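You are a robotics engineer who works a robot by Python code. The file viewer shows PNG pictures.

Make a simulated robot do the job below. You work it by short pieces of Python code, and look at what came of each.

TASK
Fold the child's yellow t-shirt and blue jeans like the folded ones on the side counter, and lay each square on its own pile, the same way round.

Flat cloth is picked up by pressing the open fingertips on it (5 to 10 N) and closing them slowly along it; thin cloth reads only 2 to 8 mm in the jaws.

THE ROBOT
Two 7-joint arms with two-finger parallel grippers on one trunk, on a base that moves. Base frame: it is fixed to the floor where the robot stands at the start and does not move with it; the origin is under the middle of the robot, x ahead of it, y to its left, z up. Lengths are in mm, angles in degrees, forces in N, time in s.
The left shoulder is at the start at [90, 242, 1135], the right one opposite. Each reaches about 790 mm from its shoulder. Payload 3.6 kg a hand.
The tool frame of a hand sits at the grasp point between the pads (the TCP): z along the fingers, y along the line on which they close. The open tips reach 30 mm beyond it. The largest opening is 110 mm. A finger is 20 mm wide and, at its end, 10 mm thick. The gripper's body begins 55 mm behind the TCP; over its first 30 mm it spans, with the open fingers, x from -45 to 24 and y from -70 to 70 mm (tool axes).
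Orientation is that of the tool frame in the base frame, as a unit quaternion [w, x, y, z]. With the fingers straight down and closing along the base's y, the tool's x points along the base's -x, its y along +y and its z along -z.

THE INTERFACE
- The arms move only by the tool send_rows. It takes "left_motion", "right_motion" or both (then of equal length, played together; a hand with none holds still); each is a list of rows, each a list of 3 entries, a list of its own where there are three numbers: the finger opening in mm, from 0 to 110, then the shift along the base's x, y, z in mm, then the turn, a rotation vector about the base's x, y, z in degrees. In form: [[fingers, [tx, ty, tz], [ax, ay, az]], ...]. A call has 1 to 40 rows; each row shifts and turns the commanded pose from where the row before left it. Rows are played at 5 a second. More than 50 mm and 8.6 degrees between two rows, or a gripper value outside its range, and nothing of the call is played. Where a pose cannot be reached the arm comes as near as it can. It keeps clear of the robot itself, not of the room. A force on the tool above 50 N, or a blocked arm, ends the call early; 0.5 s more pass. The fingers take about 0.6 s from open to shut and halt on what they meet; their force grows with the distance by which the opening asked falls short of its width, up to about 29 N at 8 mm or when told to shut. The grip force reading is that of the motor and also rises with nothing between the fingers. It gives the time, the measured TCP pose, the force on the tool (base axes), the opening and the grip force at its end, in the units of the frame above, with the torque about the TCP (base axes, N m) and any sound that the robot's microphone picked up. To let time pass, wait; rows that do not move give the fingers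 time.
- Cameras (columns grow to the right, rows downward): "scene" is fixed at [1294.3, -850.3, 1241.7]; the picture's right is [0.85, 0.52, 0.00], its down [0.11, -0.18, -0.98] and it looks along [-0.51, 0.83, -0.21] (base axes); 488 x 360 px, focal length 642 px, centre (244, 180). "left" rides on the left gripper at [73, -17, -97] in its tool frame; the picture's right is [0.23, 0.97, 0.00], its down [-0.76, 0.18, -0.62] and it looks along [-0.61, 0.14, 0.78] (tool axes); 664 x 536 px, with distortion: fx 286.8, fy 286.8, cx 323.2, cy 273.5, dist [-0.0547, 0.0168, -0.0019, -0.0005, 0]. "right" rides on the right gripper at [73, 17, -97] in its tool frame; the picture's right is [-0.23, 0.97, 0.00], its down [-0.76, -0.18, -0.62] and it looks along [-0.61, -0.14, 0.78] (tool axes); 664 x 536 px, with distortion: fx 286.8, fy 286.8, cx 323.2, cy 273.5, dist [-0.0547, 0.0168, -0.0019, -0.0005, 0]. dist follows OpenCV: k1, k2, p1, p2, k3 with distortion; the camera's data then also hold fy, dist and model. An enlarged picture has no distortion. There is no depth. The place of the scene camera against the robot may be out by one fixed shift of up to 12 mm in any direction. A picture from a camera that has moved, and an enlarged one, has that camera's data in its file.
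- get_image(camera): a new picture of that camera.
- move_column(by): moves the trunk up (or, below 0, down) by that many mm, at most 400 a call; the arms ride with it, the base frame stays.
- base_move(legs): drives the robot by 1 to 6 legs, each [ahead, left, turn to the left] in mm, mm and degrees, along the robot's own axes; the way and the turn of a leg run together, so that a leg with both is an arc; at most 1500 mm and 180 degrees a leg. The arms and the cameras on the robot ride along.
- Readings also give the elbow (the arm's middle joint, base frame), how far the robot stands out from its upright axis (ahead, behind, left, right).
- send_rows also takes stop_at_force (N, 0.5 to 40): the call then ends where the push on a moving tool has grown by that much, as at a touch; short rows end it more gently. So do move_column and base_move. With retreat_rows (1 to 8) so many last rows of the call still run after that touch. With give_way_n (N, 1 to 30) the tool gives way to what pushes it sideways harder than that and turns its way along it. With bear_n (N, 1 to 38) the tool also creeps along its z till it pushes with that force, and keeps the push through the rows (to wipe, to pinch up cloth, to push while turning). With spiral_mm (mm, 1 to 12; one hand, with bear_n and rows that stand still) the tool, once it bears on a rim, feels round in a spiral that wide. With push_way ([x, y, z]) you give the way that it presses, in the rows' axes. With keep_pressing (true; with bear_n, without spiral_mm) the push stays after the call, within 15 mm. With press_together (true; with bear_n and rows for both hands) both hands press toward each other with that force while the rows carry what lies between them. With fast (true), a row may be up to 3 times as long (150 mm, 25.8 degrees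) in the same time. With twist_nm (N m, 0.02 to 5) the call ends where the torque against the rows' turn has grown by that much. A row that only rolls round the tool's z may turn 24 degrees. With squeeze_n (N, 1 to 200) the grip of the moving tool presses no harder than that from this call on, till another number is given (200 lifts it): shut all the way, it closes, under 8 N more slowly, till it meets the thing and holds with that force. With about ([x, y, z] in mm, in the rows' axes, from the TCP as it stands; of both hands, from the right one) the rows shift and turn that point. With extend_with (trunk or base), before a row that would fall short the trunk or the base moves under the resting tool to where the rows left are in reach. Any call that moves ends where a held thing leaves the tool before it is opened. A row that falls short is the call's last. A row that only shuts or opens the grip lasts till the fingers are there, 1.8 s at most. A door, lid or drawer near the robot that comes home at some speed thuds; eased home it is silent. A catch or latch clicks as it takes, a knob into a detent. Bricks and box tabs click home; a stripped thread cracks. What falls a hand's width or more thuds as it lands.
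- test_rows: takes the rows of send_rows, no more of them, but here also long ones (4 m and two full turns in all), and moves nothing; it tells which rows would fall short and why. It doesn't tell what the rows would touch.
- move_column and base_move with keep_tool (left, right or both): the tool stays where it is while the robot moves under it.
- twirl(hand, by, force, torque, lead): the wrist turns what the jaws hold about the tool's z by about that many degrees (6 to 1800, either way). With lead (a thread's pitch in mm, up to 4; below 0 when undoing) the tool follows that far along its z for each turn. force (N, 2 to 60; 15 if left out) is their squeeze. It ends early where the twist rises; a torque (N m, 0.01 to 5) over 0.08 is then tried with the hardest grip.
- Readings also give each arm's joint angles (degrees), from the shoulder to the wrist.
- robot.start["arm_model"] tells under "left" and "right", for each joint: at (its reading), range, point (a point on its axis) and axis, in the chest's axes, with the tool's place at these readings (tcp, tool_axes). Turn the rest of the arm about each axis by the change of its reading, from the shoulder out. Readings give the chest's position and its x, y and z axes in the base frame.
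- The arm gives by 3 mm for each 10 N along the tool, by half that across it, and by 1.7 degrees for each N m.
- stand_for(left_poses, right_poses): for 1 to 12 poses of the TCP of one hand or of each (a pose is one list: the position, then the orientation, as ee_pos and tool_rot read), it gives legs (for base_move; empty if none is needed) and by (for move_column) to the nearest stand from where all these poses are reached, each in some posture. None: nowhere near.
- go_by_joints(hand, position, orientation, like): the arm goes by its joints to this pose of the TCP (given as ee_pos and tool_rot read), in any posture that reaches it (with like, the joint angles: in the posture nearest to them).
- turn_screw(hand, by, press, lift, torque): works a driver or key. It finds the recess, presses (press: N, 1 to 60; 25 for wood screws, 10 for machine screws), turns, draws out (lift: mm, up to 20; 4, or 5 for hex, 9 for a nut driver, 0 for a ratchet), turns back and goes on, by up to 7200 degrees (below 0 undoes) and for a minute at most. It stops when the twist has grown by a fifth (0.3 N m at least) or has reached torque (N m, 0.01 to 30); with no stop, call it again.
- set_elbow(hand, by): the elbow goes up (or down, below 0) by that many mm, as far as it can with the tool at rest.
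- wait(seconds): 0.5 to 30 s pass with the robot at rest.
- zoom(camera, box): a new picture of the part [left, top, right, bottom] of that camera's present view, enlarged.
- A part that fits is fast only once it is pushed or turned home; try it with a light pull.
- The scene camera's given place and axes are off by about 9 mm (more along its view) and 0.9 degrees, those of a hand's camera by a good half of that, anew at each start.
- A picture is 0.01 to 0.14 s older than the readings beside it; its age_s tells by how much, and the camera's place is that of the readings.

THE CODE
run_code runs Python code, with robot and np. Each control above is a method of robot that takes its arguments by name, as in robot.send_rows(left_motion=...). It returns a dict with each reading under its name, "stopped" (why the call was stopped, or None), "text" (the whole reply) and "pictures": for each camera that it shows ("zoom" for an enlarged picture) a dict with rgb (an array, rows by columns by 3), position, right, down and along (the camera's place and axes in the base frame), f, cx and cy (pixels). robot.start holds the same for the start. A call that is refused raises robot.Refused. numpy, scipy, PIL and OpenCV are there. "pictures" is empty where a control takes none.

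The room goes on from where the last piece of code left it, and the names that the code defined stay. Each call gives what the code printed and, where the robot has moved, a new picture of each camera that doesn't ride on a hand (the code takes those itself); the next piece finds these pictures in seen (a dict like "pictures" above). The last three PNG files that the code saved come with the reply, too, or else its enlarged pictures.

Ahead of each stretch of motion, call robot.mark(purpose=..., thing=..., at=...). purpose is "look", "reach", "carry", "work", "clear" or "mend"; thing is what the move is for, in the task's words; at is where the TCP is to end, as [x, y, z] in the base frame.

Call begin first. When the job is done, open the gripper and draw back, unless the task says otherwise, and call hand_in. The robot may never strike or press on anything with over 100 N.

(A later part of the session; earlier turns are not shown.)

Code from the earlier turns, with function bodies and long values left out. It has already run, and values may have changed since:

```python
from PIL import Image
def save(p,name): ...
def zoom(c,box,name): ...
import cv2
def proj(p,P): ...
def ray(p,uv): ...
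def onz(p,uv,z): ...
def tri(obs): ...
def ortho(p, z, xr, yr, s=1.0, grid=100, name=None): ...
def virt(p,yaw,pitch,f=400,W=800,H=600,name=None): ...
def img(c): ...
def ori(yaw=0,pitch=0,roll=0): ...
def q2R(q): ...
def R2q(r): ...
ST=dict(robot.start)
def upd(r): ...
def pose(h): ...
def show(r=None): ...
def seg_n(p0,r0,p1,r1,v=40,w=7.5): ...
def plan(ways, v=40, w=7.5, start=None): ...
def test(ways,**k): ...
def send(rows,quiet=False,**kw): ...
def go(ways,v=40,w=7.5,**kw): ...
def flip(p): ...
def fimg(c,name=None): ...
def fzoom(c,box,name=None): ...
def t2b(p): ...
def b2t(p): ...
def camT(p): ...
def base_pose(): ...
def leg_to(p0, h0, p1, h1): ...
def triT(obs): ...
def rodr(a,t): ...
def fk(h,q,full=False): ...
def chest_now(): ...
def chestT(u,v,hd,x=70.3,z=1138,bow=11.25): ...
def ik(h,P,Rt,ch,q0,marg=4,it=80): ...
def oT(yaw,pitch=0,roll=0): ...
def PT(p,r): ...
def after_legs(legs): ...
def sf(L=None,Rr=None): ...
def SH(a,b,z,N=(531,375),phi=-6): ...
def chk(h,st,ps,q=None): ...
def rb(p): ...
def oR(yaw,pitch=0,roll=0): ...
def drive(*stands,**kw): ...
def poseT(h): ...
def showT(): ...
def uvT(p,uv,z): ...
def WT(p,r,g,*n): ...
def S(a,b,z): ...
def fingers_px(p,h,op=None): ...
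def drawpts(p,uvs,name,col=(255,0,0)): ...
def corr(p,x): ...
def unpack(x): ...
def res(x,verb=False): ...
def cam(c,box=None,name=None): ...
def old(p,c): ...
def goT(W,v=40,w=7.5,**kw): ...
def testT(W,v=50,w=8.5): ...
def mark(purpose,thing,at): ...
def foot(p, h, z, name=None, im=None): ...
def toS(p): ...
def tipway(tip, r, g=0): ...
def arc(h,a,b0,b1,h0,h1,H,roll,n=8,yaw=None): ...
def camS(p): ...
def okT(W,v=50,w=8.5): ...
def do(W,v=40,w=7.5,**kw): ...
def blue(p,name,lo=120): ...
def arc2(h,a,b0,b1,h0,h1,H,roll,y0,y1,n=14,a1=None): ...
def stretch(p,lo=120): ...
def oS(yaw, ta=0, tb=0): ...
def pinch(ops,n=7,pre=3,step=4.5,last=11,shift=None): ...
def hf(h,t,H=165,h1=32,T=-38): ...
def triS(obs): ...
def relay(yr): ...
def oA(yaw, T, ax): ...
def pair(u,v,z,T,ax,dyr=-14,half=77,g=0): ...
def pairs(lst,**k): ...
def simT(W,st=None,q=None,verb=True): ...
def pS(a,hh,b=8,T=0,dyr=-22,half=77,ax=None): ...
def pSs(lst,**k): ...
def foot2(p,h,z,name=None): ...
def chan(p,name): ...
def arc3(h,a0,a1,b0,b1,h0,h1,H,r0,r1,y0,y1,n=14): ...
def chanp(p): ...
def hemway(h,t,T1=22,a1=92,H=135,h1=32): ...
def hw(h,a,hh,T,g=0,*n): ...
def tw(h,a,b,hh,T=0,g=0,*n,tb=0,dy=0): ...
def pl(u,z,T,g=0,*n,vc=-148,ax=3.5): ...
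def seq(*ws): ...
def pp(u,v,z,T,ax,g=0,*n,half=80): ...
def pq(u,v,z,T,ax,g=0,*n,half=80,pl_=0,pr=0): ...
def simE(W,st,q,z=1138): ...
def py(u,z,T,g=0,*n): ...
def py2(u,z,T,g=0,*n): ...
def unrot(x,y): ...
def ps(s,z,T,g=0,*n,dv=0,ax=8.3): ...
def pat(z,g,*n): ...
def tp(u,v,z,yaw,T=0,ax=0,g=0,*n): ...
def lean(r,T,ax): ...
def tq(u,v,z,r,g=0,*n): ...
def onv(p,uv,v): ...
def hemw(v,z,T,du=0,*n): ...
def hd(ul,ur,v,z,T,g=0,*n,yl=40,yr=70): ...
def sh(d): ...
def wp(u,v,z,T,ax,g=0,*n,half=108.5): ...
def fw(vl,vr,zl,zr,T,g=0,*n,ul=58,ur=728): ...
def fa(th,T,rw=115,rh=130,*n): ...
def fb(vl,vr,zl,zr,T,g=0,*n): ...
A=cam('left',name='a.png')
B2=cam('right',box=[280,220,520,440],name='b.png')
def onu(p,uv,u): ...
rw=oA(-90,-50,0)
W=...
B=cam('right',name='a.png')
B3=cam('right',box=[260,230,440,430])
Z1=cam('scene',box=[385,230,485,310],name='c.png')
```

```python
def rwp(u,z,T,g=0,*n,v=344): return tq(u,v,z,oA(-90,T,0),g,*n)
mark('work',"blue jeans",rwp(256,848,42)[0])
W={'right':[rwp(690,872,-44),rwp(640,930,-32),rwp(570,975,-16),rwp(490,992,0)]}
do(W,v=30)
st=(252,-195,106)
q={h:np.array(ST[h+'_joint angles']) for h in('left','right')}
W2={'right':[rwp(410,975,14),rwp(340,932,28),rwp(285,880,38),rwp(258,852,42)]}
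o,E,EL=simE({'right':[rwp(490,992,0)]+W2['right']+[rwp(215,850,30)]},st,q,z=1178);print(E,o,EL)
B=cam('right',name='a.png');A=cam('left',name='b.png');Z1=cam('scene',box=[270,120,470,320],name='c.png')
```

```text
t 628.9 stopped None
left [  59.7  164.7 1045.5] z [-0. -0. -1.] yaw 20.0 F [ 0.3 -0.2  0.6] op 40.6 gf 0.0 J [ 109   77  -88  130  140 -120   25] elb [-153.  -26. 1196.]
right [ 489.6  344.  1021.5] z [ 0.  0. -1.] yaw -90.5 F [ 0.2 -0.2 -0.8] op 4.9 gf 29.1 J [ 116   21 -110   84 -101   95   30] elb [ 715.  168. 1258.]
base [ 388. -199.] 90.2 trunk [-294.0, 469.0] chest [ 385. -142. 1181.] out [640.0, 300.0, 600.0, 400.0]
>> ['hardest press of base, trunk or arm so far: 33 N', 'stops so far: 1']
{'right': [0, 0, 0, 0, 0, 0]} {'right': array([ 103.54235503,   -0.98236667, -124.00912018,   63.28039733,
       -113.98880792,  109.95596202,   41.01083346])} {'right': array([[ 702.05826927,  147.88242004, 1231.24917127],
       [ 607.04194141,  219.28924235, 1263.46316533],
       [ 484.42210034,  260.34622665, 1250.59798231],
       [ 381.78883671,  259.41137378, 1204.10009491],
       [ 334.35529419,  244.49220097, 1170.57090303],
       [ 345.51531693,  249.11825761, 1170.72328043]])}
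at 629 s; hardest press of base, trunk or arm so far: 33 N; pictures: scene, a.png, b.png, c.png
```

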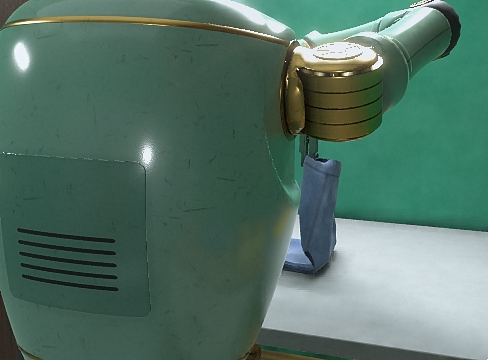

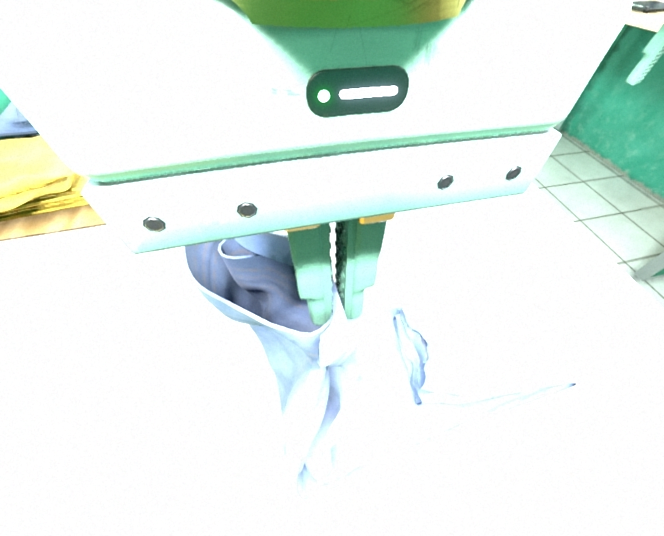

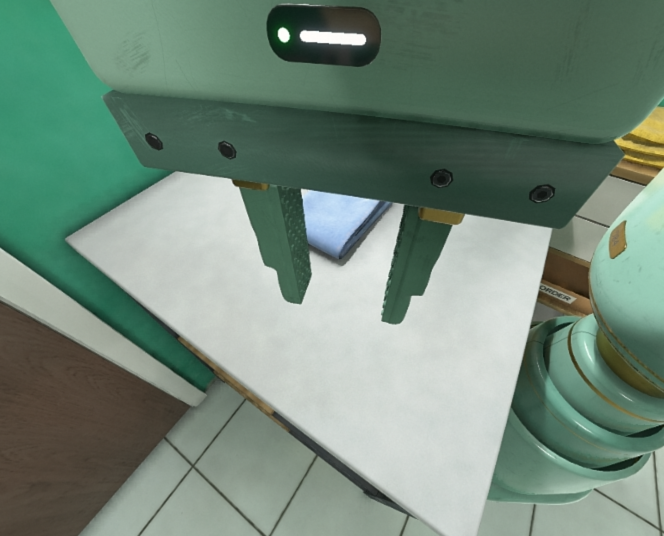

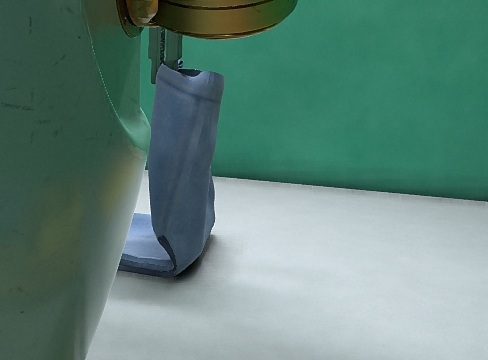

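```python
drive(st,keep_tool='right')
W2={'right':[rwp(410,975,14),rwp(340,932,28),rwp(288,882,38),rwp(262,856,42)]}
do(W2,v=28)
B=cam('right',name='a.png');A=cam('left',name='b.png');Z1=cam('scene',box=[200,170,360,300],name='c.png')
```

```text
t 633.9 stopped None
left [-162.5   65.8 1045.5] z [-0. -0. -1.] yaw 35.9 F [ 0.1 -0.   0.3] op 40.6 gf 0.1 J [ 109   77  -88  130  140 -120   25] elb [-315. -176. 1195.]
right [ 489.4  344.5 1022. ] z [-0. -0. -1.] yaw -89.9 F [ 0.2 -0.2 -0.8] op 4.9 gf 28.9 J [ 132   68 -123  108 -111  101   20] elb [ 697.  143. 1238.]
base [ 251. -190.] 106.2 trunk [-293.0, 470.0] chest [ 234. -139. 1179.] out [540.0, 310.0, 600.0, 590.0]
>> ['hardest press of base, trunk or arm so far: 33 N', 'stops so far: 1']
t 637.2 stopped None
left [-161.6   65.8 1046. ] z [-0. -0. -1.] yaw 35.9 F [ 0.2 -0.3  0.2] op 40.6 gf 0.0 J [ 109   77  -88  130  140 -120   25] elb [-315. -176. 1195.]
right [242.7 343.  877.4] z [ 0.67  0.   -0.74] yaw -89.7 F [ 0.6  0.2 -0.3] op 4.5 gf 29.2 J [ 102   -4 -133   60 -116  118   34] elb [ 337.  233. 1171.]
base [ 252. -190.] 106.2 trunk [-293.0, 470.0] chest [ 235. -140. 1180.] out [630.0, 310.0, 600.0, 300.0]
>> ['hardest press of base, trunk or arm so far: 33 N', 'stops so far: 1']
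at 637 s; hardest press of base, trunk or arm so far: 33 N; pictures: scene, a.png, b.png, c.png
```

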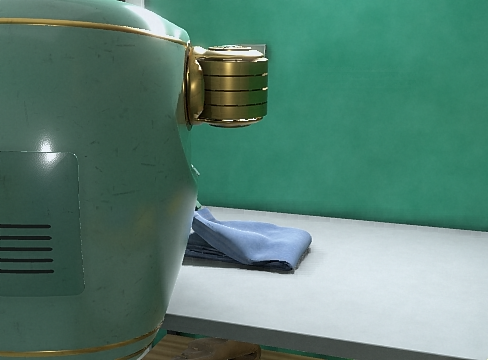

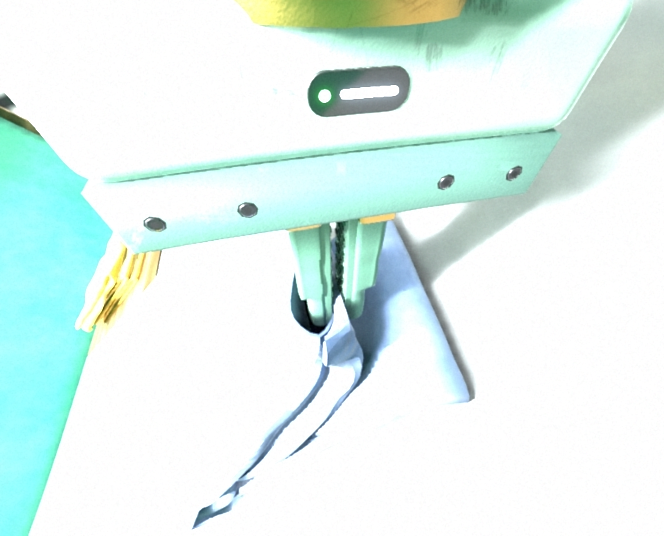

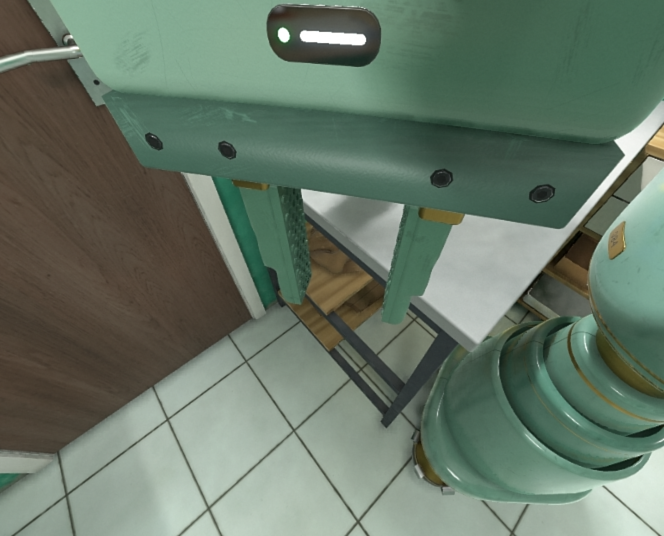

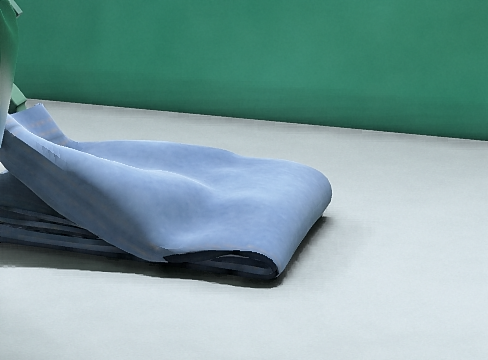

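```python
print('apex far',tri([(B,(194,526)),(Z1,(331,195))]))
for z in (806,812): print(z,'apex near',onz(Z1,np.array([277.,270]),z).round(),'hemfold far',onz(B,np.array([470.,400]),z).round(),'hemfold near',onz(B,np.array([392.,222]),z).round())
print(onv(Z1,(8,125),255),onv(Z1,(40,104),340),onv(Z1,(165,258),255))
ortho(chanp(B),818,(150,520),(200,460),s=2,grid=50,name='a.png');
```

```text
apex far (array([480.1, 420.3, 816.5]), [0.3, 0.3])
806 apex near [475. 267. 806.] hemfold far [232. 401. 806.] hemfold near [228. 276. 806.]
812 apex near [479. 251. 812.] hemfold far [230. 402. 812.] hemfold near [226. 282. 812.]
[275. 255. 900.] [266. 340. 895.] [395. 255. 811.]
at 637 s; hardest press of base, trunk or arm so far: 33 N; pictures: a.png
```

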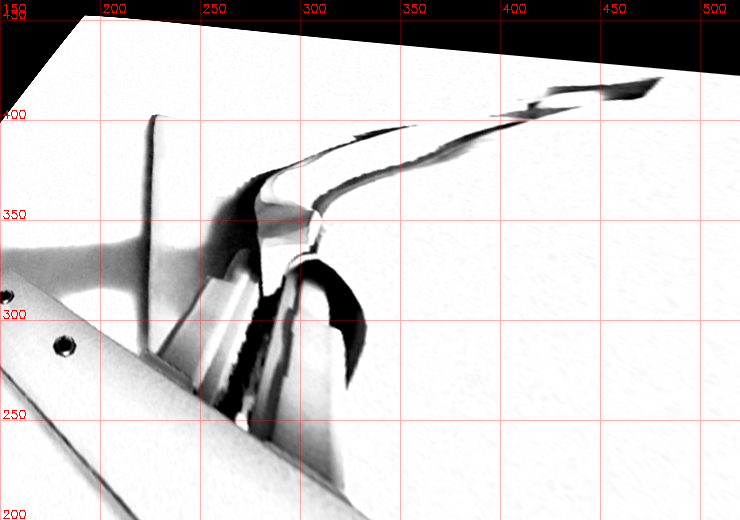

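```python
W={'right':[rwp(256,840,48,0,3),rwp(255,843,48,20,2),rwp(226,850,44,20,2),rwp(205,875,32,20,2),rwp(290,960,5,40,4,v=320)]}
simT(W)
mark('clear',"blue jeans",W['right'][-1][0])
do(W,v=35)
B=cam('right',name='a.png');Z1=cam('scene',box=[170,170,330,300],name='c.png')
```

```text
right [234. 344. 860.] err 0.0 [  96.  -12. -140.   46. -116.  123.   25.] elb [ 300.  211. 1138.]
right [233. 344. 863.] err 0.0 [  96.  -12. -140.   46. -116.  123.   25.] elb [ 300.  211. 1140.]
right [205. 344. 872.] err 0.1 [  96.  -14. -137.   41. -115.  123.   23.] elb [ 289.  204. 1141.]
right [189. 344. 900.] err 0.3 [ 103.   -6. -127.   55. -112.  114.   34.] elb [ 325.  227. 1181.]
right [287. 320. 990.] err 0.0 [ 115.   35. -111.  103. -110.   98.   50.] elb [ 542.  241. 1241.]
t 640.4 stopped None
left [-162.6   66.2 1045.2] z [-0. -0. -1.] yaw 35.9 F [-0.3 -0.   0.1] op 40.6 gf 0.1 J [ 109   77  -88  130  140 -120   25] elb [-315. -176. 1196.]
right [286.9 319.9 991.3] z [ 0.09  0.   -1.  ] yaw -90.1 F [-0.7  0.1 -0.2] op 40.2 gf 0.1 J [ 104   38  -97  103 -123  111   45] elb [ 550.  245. 1200.]
base [ 252. -190.] 106.2 trunk [-293.0, 470.0] chest [ 234. -139. 1180.] out [580.0, 310.0, 600.0, 470.0]
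>> ['hardest press of base, trunk or arm so far: 33 N', 'stops so far: 1']
at 640 s; hardest press of base, trunk or arm so far: 33 N; pictures: scene, a.png, c.png
```

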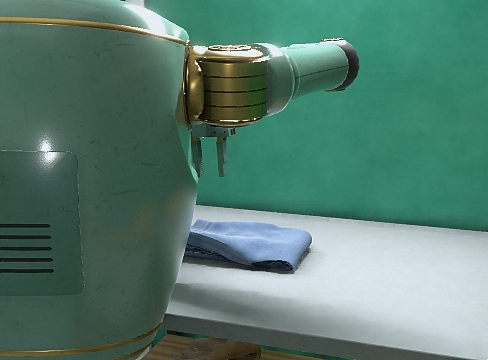

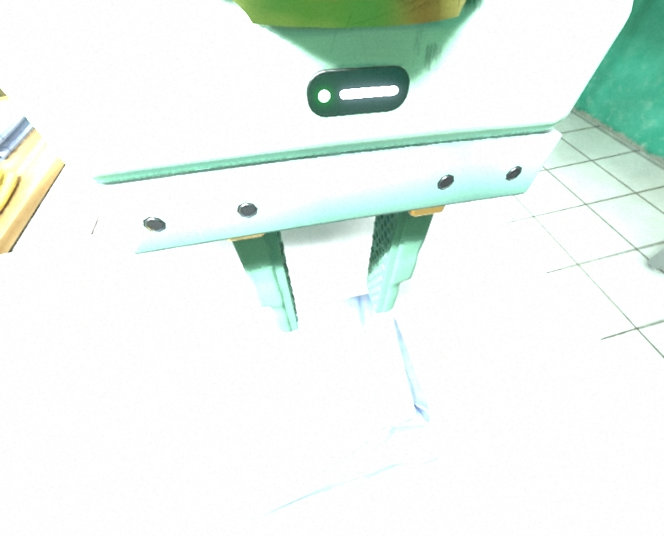

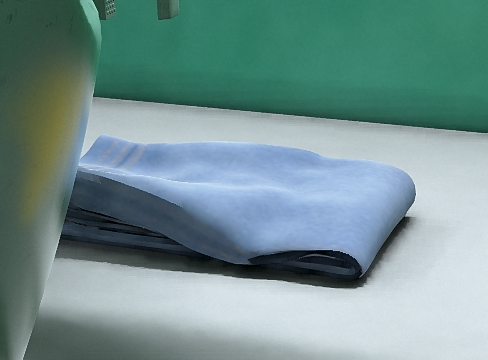

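```python
mark('reach',"blue jeans",[240,335,845])
drive((352,-182,90))
W={'left':[tq(215,285,1000,oA(70,0,0),50)],'right':[tq(560,335,930,oA(-90,-22,0),56)]}
simT(W)
do(W)
A=cam('left',name='a.png');ortho(A,830,(150,550),(180,480),s=2.2,grid=50,name='b.png');B=cam('right');Z1=cam('scene',box=[230,190,350,300],name='c.png')
```

```text
t 642.3 stopped None
left [  25.7  178.3 1045.5] z [-0. -0. -1.] yaw 19.8 F [0.  0.1 0.2] op 40.6 gf 0.0 J [ 109   77  -88  130  140 -120   25] elb [-188.  -11. 1196.]
right [528.1 298.4 990.9] z [ 0.09 -0.03 -1.  ] yaw -106.2 F [-0.2  0.2  0.3] op 40.2 gf 0.1 J [ 104   38  -97  103 -123  111   45] elb [ 760.  153. 1199.]
base [ 349. -182.] 89.8 trunk [-294.0, 470.0] chest [ 350. -129. 1180.] out [580.0, 310.0, 600.0, 470.0]
>> ['hardest press of base, trunk or arm so far: 33 N', 'stops so far: 1']
left [ 215.  285. 1030.] err 0.1 [ 111.   35.  -97.  105.  133. -105.   83.] elb [ -45.  158. 1230.]
right [571. 335. 958.] err 0.0 [  90.   51.  -85.   95. -105.   88.   15.] elb [ 817.  105. 1145.]
t 644.6 stopped None
left [ 215.3  284.9 1030.5] z [-0. -0. -1.] yaw 69.8 F [-0.1 -0.4  0.1] op 50.4 gf 0.1 J [ 111   35  -98  105  133 -105   83] elb [ -44.  158. 1233.]
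right [571.7 335.3 957.8] z [-0.37  0.   -0.93] yaw -90.1 F [-0.4 -0.1 -0.1] op 56.3 gf 0.0 J [  89   51  -84   95 -105   88   15] elb [ 819.  104. 1145.]
base [ 349. -182.] 89.8 trunk [-294.0, 470.0] chest [ 351. -129. 1180.] out [620.0, 310.0, 460.0, 540.0]
>> ['hardest press of base, trunk or arm so far: 33 N', 'stops so far: 1']
at 645 s; hardest press of base, trunk or arm so far: 33 N; pictures: scene, a.png, b.png, c.png
```

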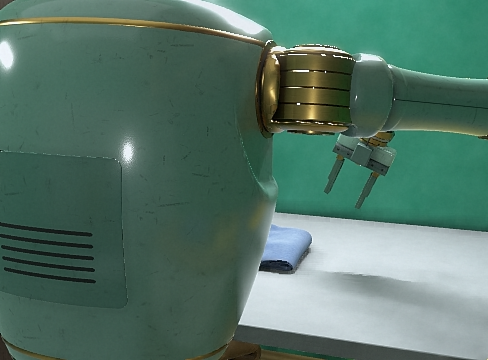

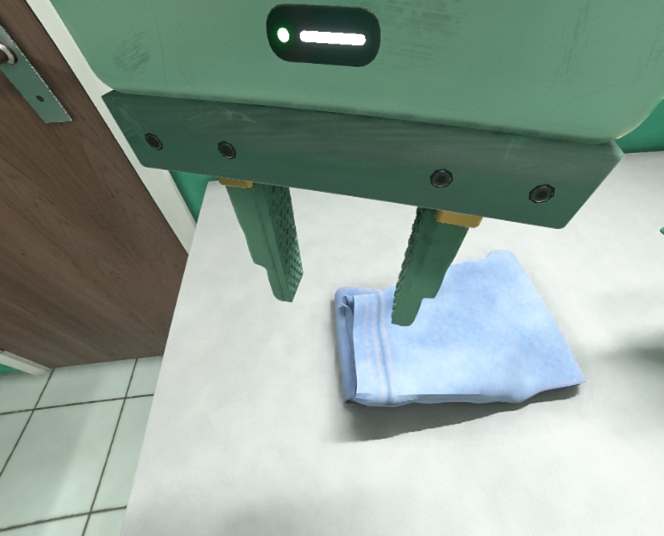

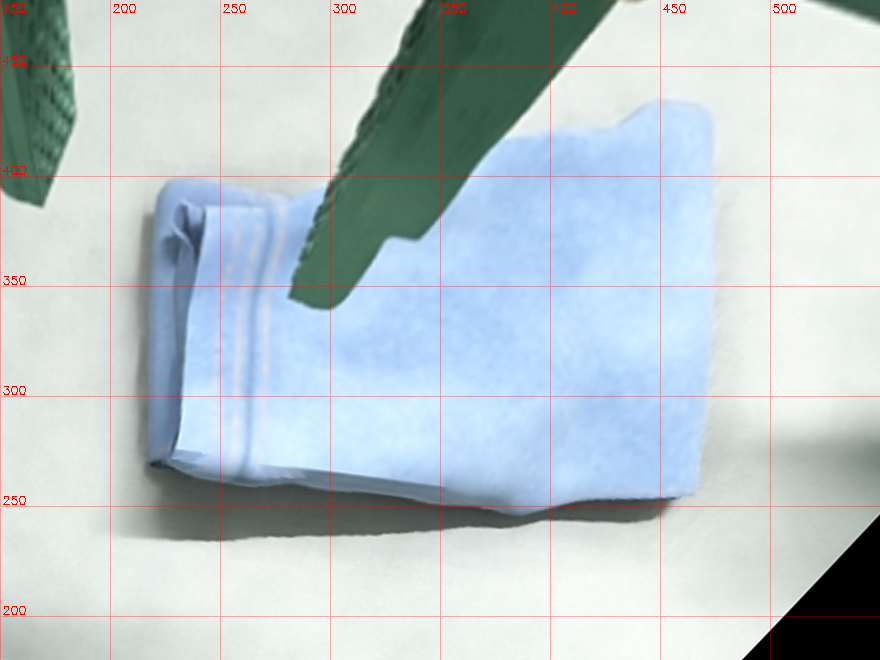

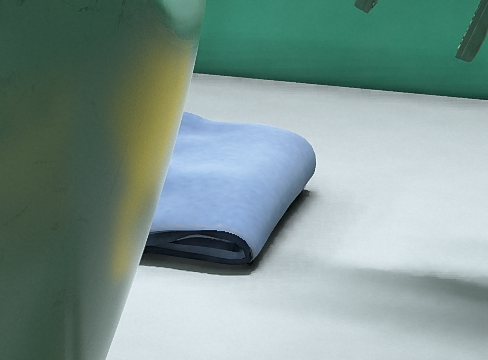

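```python
K7=A
def lo(h,u,z,op,T=52,*n,v=333):
    # lower fingertip's inner edge at (u,v,z)
    s=1 if h=='left' else -1;c=np.array([s*np.cos(np.radians(T)),0,np.sin(np.radians(T))])
    return tipway(np.array([u,v,z])+op/2*c,oA(90*s,s*T,0),op)+n
W={'left':[lo('left',170,900,70,30),lo('left',188,822,84)],'right':[lo('right',545,880,60,35),lo('right',512,818,60)]}
simT(W);simT({'left':[lo('left',250,814,26)],'right':[lo('right',458,808,30)]})
do(W)
A=cam('left',name='a.png');B=cam('right',name='b.png');A2=cam('left',box=[290,220,530,460]);Image.fromarray(np.rot90(A2['rgb'],1).copy()).save('c.png')
```

```text
left [185. 333. 943.] err 0.3 [ 87.  48. -85.  95. 125. -77.  63.] elb [-102.  117. 1131.]
left [190. 333. 874.] err 0.0 [ 66.  47. -75.  84. 138. -64.  31.] elb [-101.   90. 1059.]
right [538. 333. 922.] err 0.1 [ 78.  50. -79.  93. -96.  75.  12.] elb [ 815.   99. 1105.]
right [517. 333. 860.] err 0.0 [ 63.  46. -72.  82. -79.  66.  -6.] elb [ 800.   86. 1048.]
left [234. 333. 843.] err 0.0 [ 63.  41. -75.  81. 132. -60.  32.] elb [ -73.  102. 1035.]
right [472. 333. 838.] err 0.0 [ 61.  40. -73.  80. -82.  61.  -2.] elb [ 774.   98. 1029.]
t 646.8 stopped None
left [190.1 333.9 873.1] z [ 0.79  0.   -0.61] yaw -269.5 F [-1.1 -0.4  1.6] op 84.3 gf 0.0 J [ 66  47 -75  84 138 -64  31] elb [-102.   90. 1058.]
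right [517.7 332.8 859.5] z [-0.79  0.   -0.61] yaw -90.1 F [-0.4 -0.2  0.3] op 59.5 gf 0.0 J [ 62  47 -71  82 -79  66  -6] elb [ 800.   84. 1046.]
base [ 349. -182.] 89.8 trunk [-294.0, 470.0] chest [ 351. -129. 1180.] out [620.0, 310.0, 520.0, 520.0]
>> ['hardest press of base, trunk or arm so far: 33 N', 'stops so far: 1']
at 647 s; hardest press of base, trunk or arm so far: 33 N; pictures: scene, a.png, b.png, c.png
```

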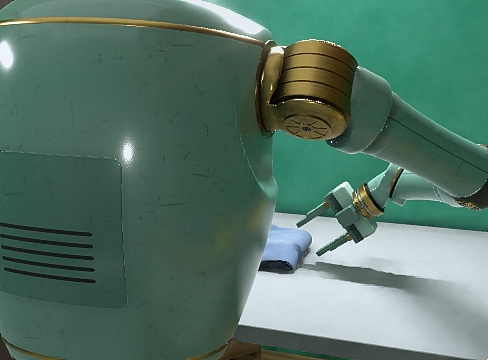

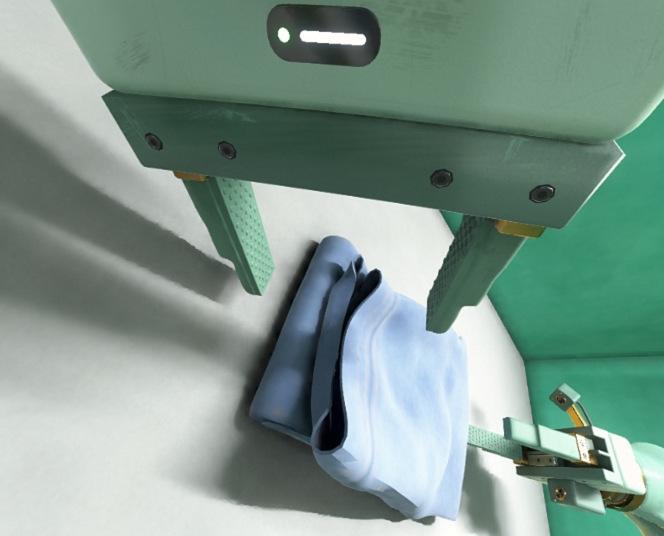

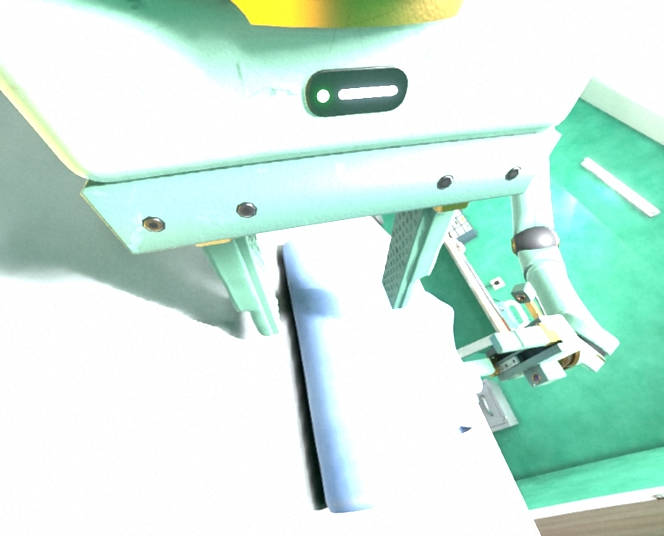

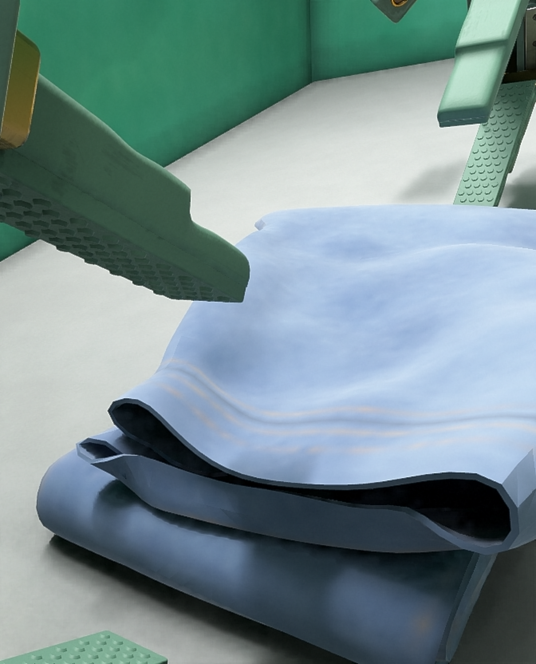

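```python
showT()
pl=cam('left',name='l.png'); pr=cam('right',name='r.png')
```

```text
t 646.8 stopped None
left [190.1 333.9 873.1] z [ 0.79  0.   -0.61] yaw -269.5 F [-1.1 -0.4  1.6] op 84.3 gf 0.0 J [ 66  47 -75  84 138 -64  31] elb [-102.   90. 1058.]
right [517.7 332.8 859.5] z [-0.79  0.   -0.61] yaw -90.1 F [-0.4 -0.2  0.3] op 59.5 gf 0.0 J [ 62  47 -71  82 -79  66  -6] elb [ 800.   84. 1046.]
base [ 349. -182.] 89.8 trunk [-294.0, 470.0] chest [ 351. -129. 1180.] out [620.0, 310.0, 520.0, 520.0]
>> ['hardest press of base, trunk or arm so far: 33 N', 'stops so far: 1']
at 647 s; hardest press of base, trunk or arm so far: 33 N; pictures: l.png, r.png
```

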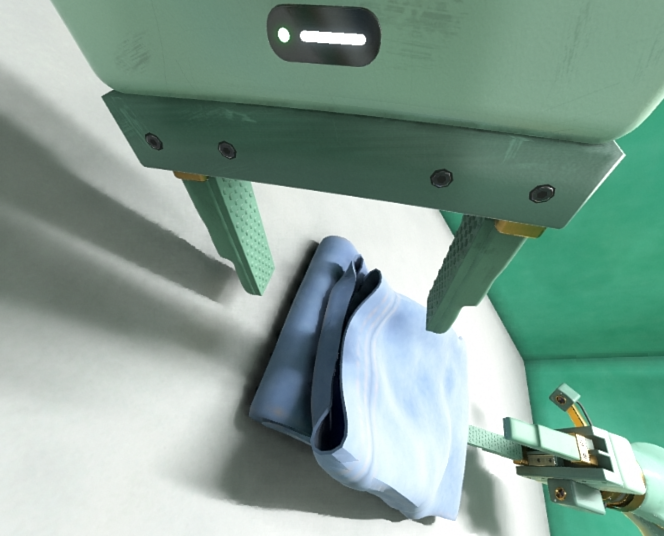

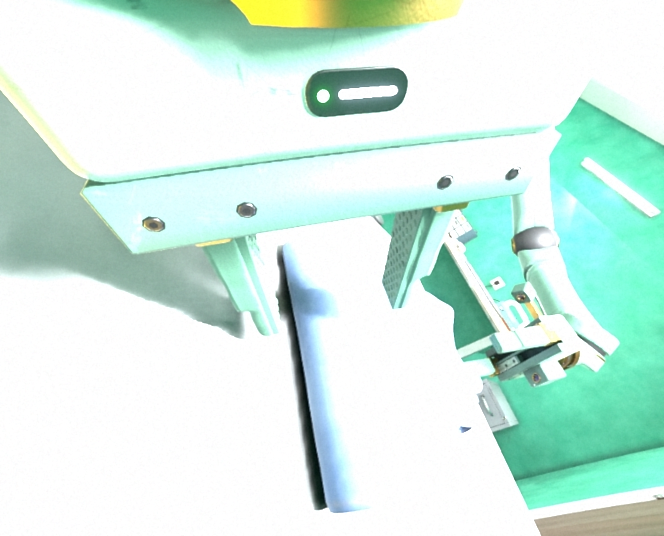

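```python
ps=cam('scene',name='s.png')
W1={'left':[lo('left',205,806.5,84),lo('left',232,806,76)],'right':[lo('right',495,804,60),lo('right',466,803.5,56)]}
simT(W1)
```

```text
left [207. 333. 858.] err 0.0 [ 65.  45. -75.  83. 136. -62.  31.] elb [ -90.   95. 1049.]
left [232. 333. 854.] err 0.0 [ 65.  42. -77.  83. 133. -59.  32.] elb [ -78.  103. 1045.]
right [500. 333. 846.] err 0.0 [ 62.  44. -72.  81. -80.  64.  -5.] elb [ 789.   90. 1037.]
right [472. 333. 844.] err 0.0 [ 62.  41. -73.  81. -82.  62.  -1.] elb [ 776.   98. 1032.]
at 647 s; hardest press of base, trunk or arm so far: 33 N; pictures: s.png
```

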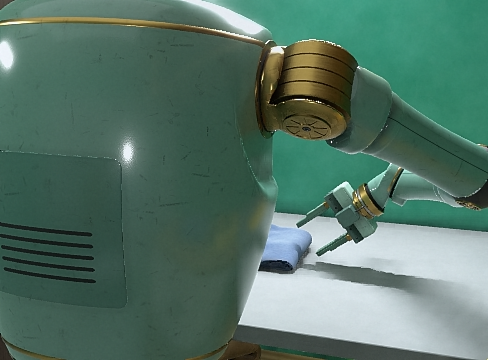

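```python
mark('reach','folded jeans',[232,333,854])
W1={'left':[lo('left',205,807.5,84,52,3),lo('left',232,806.5,76,52,5)],'right':[lo('right',495,805,60,52,3),lo('right',466,804,56,52,5)]}
r=do(W1,stop_at_force=12)
pl=cam('left',name='l.png'); pr=cam('right',name='r.png')
```

```text
t 650.0 stopped None
left [229.4 333.6 856.5] z [ 0.78 -0.   -0.62] yaw 89.9 F [-6.5 -1.3  5.6] op 77.3 gf 0.1 J [ 66  42 -76  83 133 -60  34] elb [ -79.  103. 1046.]
right [471.8 333.4 845.4] z [-0.79 -0.   -0.62] yaw -90.0 F [ 0.6 -0.8  0.8] op 56.3 gf 0.0 J [ 62  41 -72  81 -82  62   0] elb [ 776.   98. 1033.]
base [ 349. -182.] 89.8 trunk [-294.0, 470.0] chest [ 350. -130. 1180.] out [620.0, 310.0, 500.0, 500.0]
>> ['hardest press of base, trunk or arm so far: 33 N', 'stops so far: 1']
at 650 s; hardest press of base, trunk or arm so far: 33 N; pictures: scene, l.png, r.png
```

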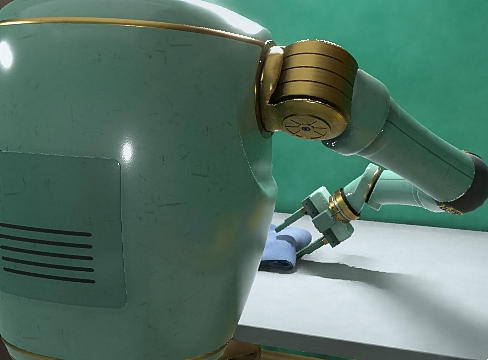

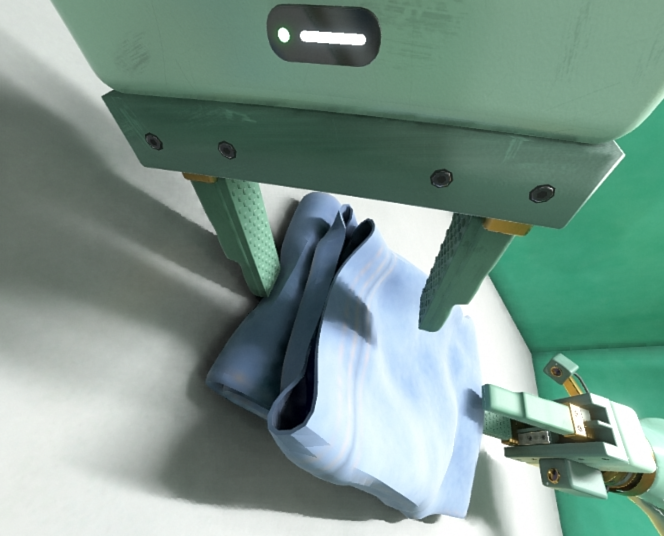

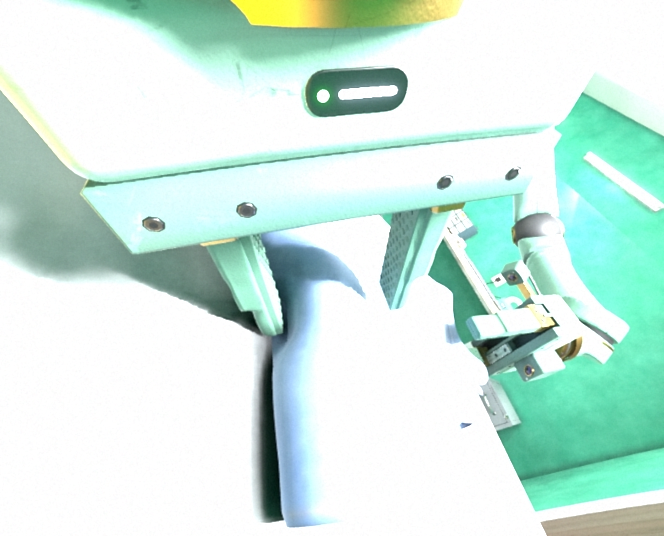

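```python
z1=cam('left',[170,180,430,420],name='a.png'); z2=cam('right',[170,200,430,440],name='b.png'); z3=cam('scene',[245,180,365,290],name='c.png')
```

```text
at 650 s; hardest press of base, trunk or arm so far: 33 N; pictures: a.png, b.png, c.png
```

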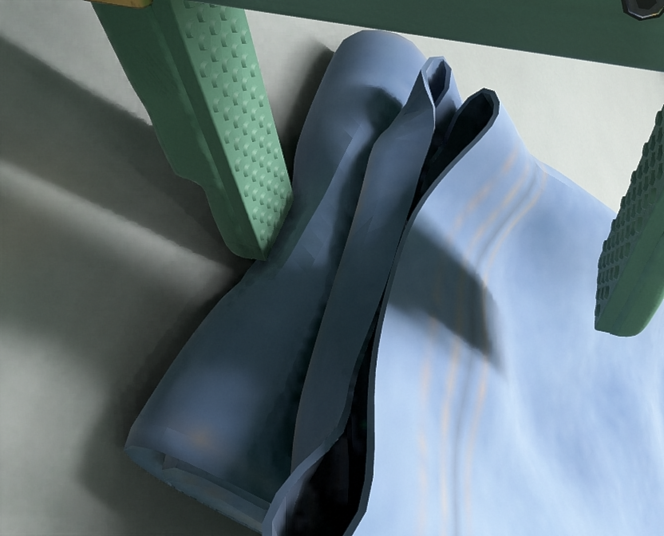

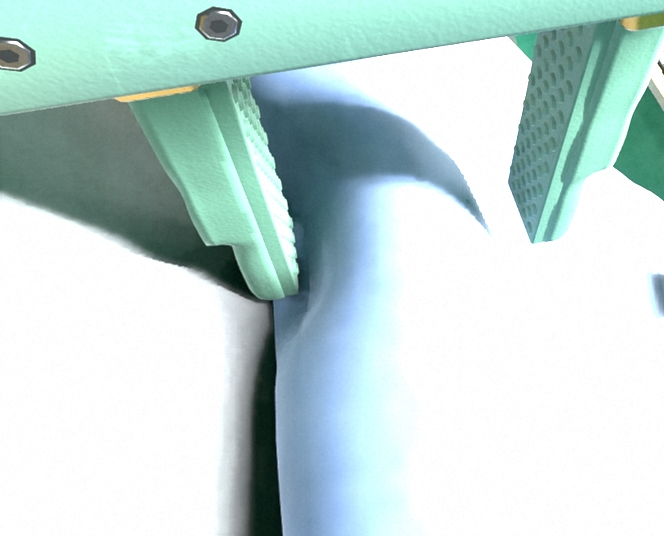

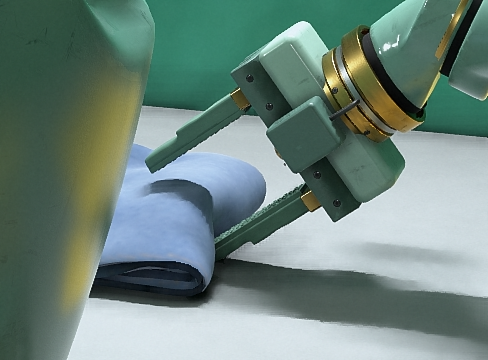

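```python
mark('reach','folded jeans',[236,333,836])
W2={'left':[lo('left',243,807.5,52,52,4),lo('left',251,812,30,52,4)],'right':[lo('right',459,804,42,52,4),lo('right',454,808,28,52,4)]}
r=do(W2)
z1=cam('left',[170,180,480,460],name='a.png'); z2=cam('right',[170,200,430,440],name='b.png'); z3=cam('scene',[245,180,365,290],name='c.png')
```

```text
t 651.8 stopped None
left [238.9 332.2 842.4] z [ 0.79 -0.   -0.61] yaw -270.0 F [-3.1 -0.9  4.1] op 30.1 gf 2.1 J [ 64  40 -76  81 133 -59  31] elb [ -71.  104. 1036.]
right [469.2 333.8 837.5] z [-0.79  0.   -0.61] yaw -90.1 F [ 0.6 -0.4  0.8] op 27.3 gf 0.9 J [ 61  40 -72  80 -82  61  -2] elb [ 772.   99. 1029.]
base [ 349. -182.] 89.8 trunk [-294.0, 470.0] chest [ 351. -129. 1180.] out [620.0, 310.0, 490.0, 490.0]
>> ['hardest press of base, trunk or arm so far: 33 N', 'stops so far: 1']
at 652 s; hardest press of base, trunk or arm so far: 33 N; pictures: scene, a.png, b.png, c.png
```

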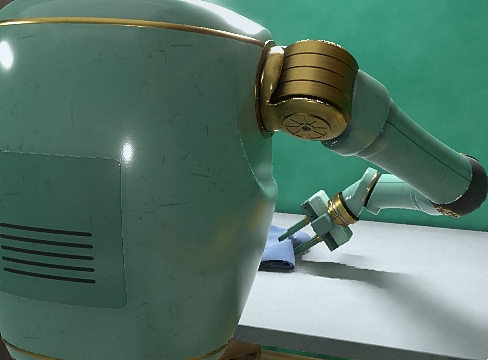

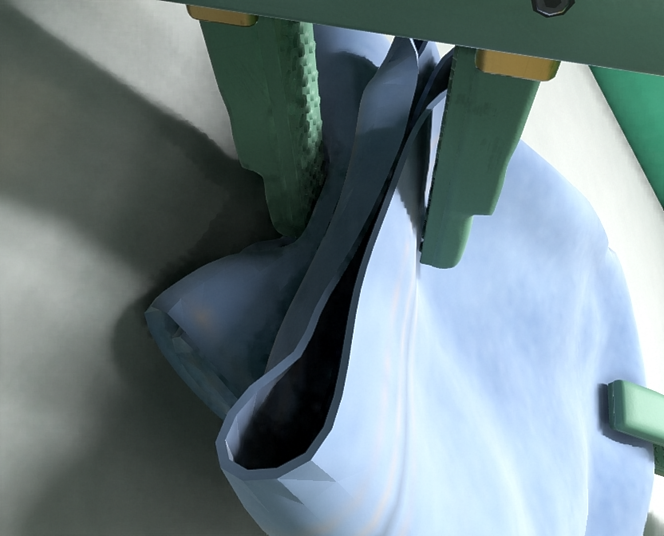

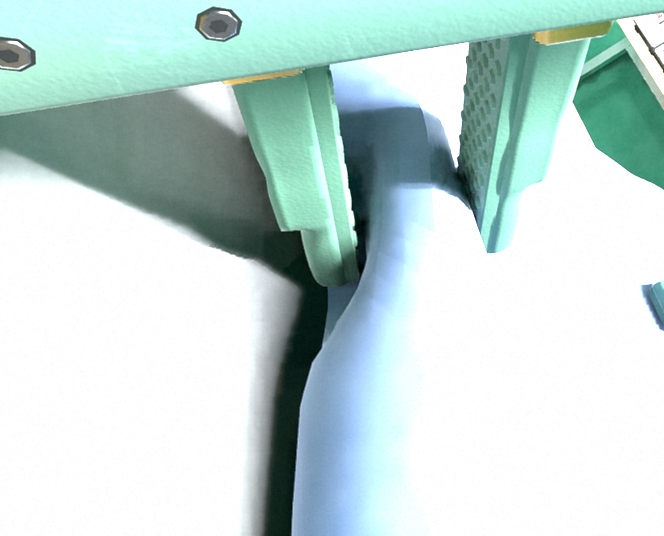

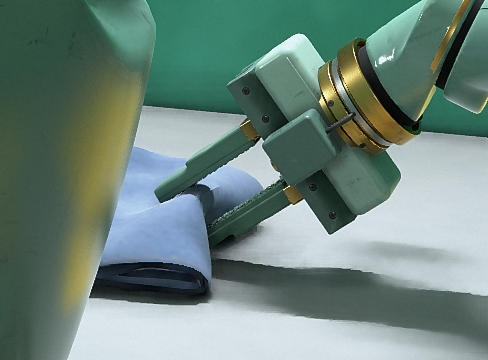

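```python
z1=cam('left',[265,190,405,330])
im=z1['rgb'].astype(float); im=(np.clip(im/160,0,1)**0.7*255).astype(np.uint8)
im=np.ascontiguousarray(im)
p,rot=poseT('left')[:2] if isinstance(poseT('left'),tuple) else (None,None)
print(p,rot)
Image.fromarray(im).save('a.png')
```

```text
[238.94043583 332.21896112 842.4       ] Rotation.from_matrix(array([[-1.51746945e-03, -6.10788614e-01,  7.91792249e-01],
                            [-9.99997449e-01, -3.97671899e-04, -2.22325875e-03],
                            [ 1.67281466e-03, -7.91793603e-01, -6.10786453e-01]]))
at 652 s; hardest press of base, trunk or arm so far: 33 N; pictures: a.png
```

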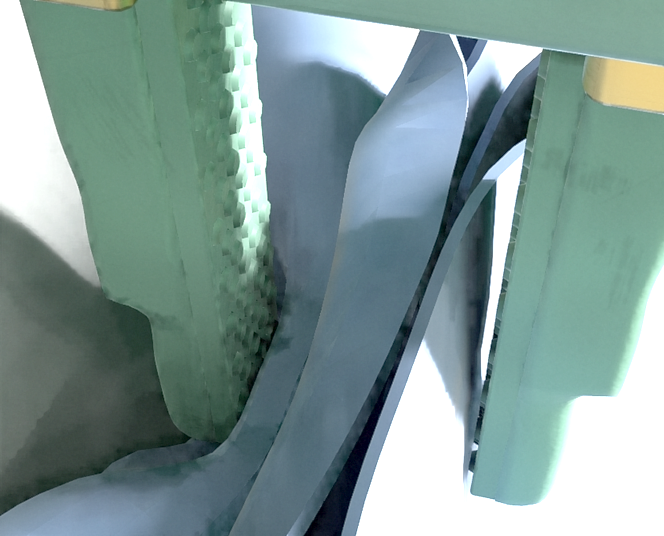

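```python
def fing(pic,h,im,op=None,zs=(30,20,10,0)):
    p,rot=poseT(h); op=op or ST[h+'_opening'] if h+'_opening' in ST else op
    for s in (1,-1):
        for z in zs:
            pts=np.array([[10,s*op/2,z],[-10,s*op/2,z]]); uv=proj(pic,p+rot.apply(pts))
            cv2.line(im,tuple(int(a) for a in uv[0]),tuple(int(a) for a in uv[1]),(255,0,0) if z==30 else (255,255,0),1)
        pts=np.array([[10,s*op/2,30],[10,s*(op/2+10),30]]); uv=proj(pic,p+rot.apply(pts))
        cv2.line(im,tuple(int(a) for a in uv[0]),tuple(int(a) for a in uv[1]),(255,0,0),1)
    return im
print([k for k in ST.keys()])
im2=fing(z1,'left',im.copy(),30.1)
Image.fromarray(im2).save('a.png')
```

```text
['stopped', 'text', 'time', 'left_ee_pos', 'left_tool_rot', 'left_contact_force', 'left_wrist_torque', 'left_opening', 'left_gripper_force', 'left_joint angles', 'left_elbow', 'right_ee_pos', 'right_tool_rot', 'right_contact_force', 'right_wrist_torque', 'right_opening', 'right_gripper_force', 'right_joint angles', 'right_elbow', 'trunk travel left (down, up)', 'robot x, y, heading', 'stands out', 'chest position', 'chest axes', 'pictures', 'arm_model', "left joints allow a turn about the tool's z of", "right joints allow a turn about the tool's z of", 'left_mean force', 'right_mean force', 'right hand out of reach, approached as far as the arm can', 'stopped in row 11 (left hand)', 'right_still pressing with', 'stopped in row 9 (left hand)', 'the right forearm leant on something, up to 33 N', 'hardest press of base, trunk or arm so far', 'the right forearm leant on something, up to 26 N', 'left hand out of reach, approached as far as the arm can', 'stopped in row 5 (left hand)', 'stops so far', 'stopped in leg 1']
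at 652 s; hardest press of base, trunk or arm so far: 33 N; pictures: a.png
```

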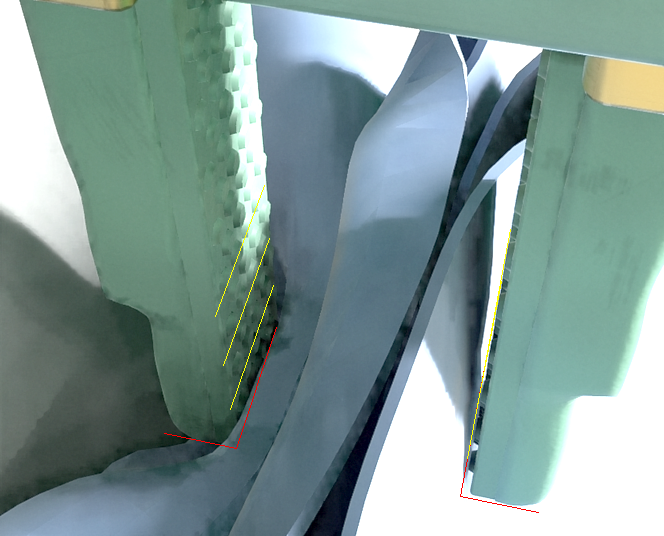

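```python
mark('reach','folded jeans',[252,333,843])
W3={'left':[lo('left',250,810,50,50,3),lo('left',249,805.5,48,33,5)],'right':[lo('right',454,806,24,49,3),lo('right',453,804.5,18,45,5)]}
simT(W3)
r=do(W3)
z1=cam('left',[170,180,480,460],name='a.png'); z2=cam('right',[170,200,430,440],name='b.png'); z3=cam('scene',[245,180,365,290],name='c.png')
```

```text
left [243. 333. 848.] err 0.0 [ 66.  40. -78.  83. 130. -58.  35.] elb [ -71.  109. 1044.]
left [253. 333. 844.] err 0.0 [ 77.  36. -90.  86. 115. -61.  57.] elb [ -52.  140. 1079.]
right [469. 333. 835.] err 0.0 [ 63.  40. -75.  81. -85.  61.   2.] elb [ 771.  103. 1033.]
right [468. 333. 832.] err 0.0 [ 65.  40. -77.  82. -89.  61.   7.] elb [ 769.  108. 1040.]
t 654.1 stopped None
left [252.7 333.2 843.6] z [ 0.54  0.   -0.84] yaw -270.0 F [-1.8 -0.3  2.4] op 46.2 gf 0.2 J [ 77  36 -90  86 115 -60  57] elb [ -52.  139. 1080.]
right [468.2 333.5 832.6] z [-0.71 -0.01 -0.71] yaw -89.7 F [ 0.4 -0.1  2.3] op 18.5 gf 1.6 J [ 65  39 -77  82 -88  61   6] elb [ 769.  109. 1041.]
base [ 349. -182.] 89.8 trunk [-294.0, 470.0] chest [ 351. -130. 1181.] out [620.0, 310.0, 470.0, 490.0]
>> ['hardest press of base, trunk or arm so far: 33 N', 'stops so far: 1']
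at 655 s; hardest press of base, trunk or arm so far: 33 N; pictures: scene, a.png, b.png, c.png
```

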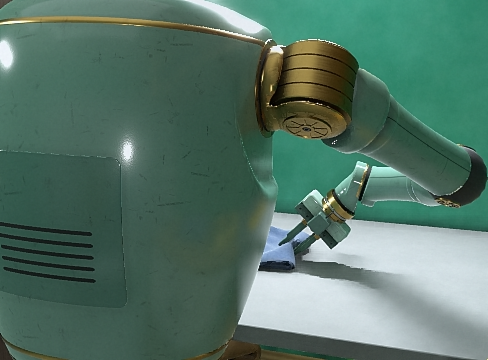

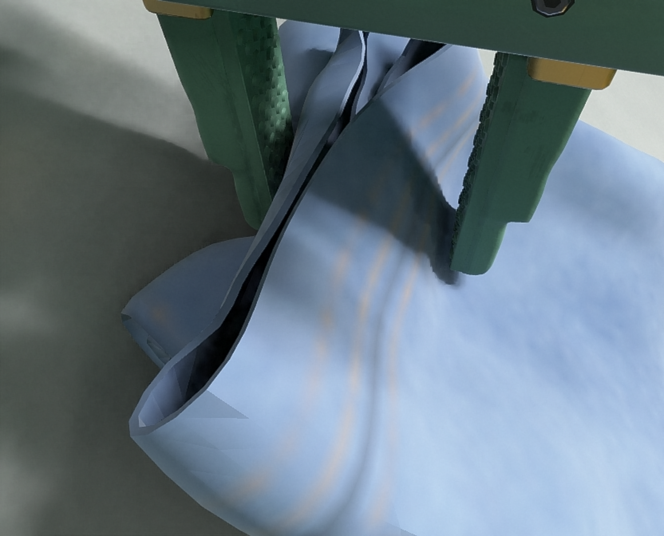

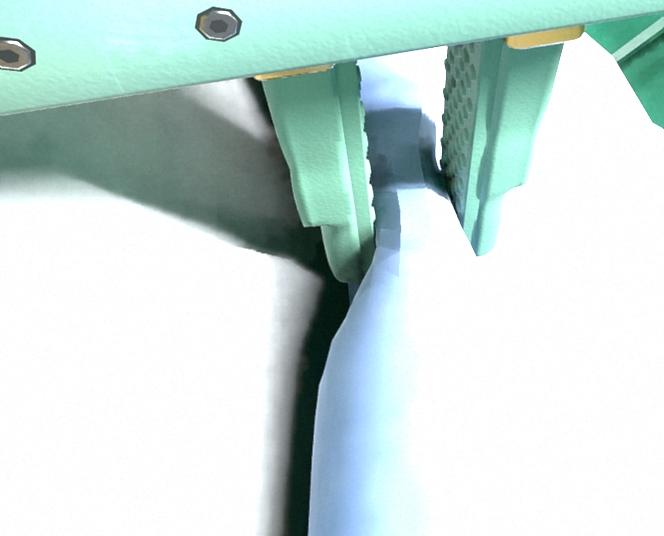

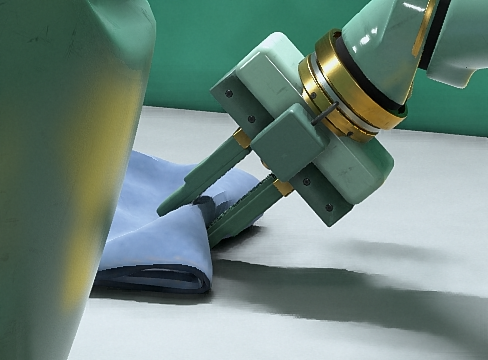

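```python
mark('reach','folded jeans',[262,333,838])
W4={'left':[lo('left',250,804.5,42,23,4),lo('left',260,804,29,23,4)],'right':[lo('right',453,805,14,45,4),lo('right',452,806,10,45,4)]}
simT(W4)
r=do(W4,stop_at_force=16)
z1=cam('left',[170,180,480,460],name='a.png'); z2=cam('right',[170,200,430,440],name='b.png'); z3=cam('scene',[245,180,365,290],name='c.png')
```

```text
left [258. 333. 840.] err 0.1 [ 82.  32. -96.  86. 110. -66.  68.] elb [ -32.  157. 1097.]
left [262. 333. 837.] err 0.0 [ 82.  31. -96.  86. 109. -66.  68.] elb [ -28.  158. 1096.]
right [469. 333. 831.] err 0.0 [ 65.  39. -77.  82. -89.  61.   6.] elb [ 769.  108. 1040.]
right [470. 333. 831.] err 0.0 [ 65.  39. -77.  82. -89.  61.   6.] elb [ 770.  108. 1040.]
t 656.6 stopped None
left [262.7 333.2 840.9] z [ 0.4  -0.   -0.92] yaw 90.0 F [-1.8 -0.9 10.3] op 30.8 gf 8.8 J [ 82  32 -95  86 110 -66  68] elb [ -30.  159. 1095.]
right [468.5 332.3 830.9] z [-0.71  0.   -0.7 ] yaw -90.2 F [ 0.1 -0.   3.2] op 13.6 gf 13.4 J [ 65  40 -77  82 -89  60   7] elb [ 770.  107. 1039.]
base [ 349. -182.] 89.8 trunk [-294.0, 470.0] chest [ 351. -130. 1182.] out [620.0, 310.0, 450.0, 490.0]
>> ['hardest press of base, trunk or arm so far: 33 N', 'stops so far: 1']
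at 657 s; hardest press of base, trunk or arm so far: 33 N; pictures: scene, a.png, b.png, c.png
```

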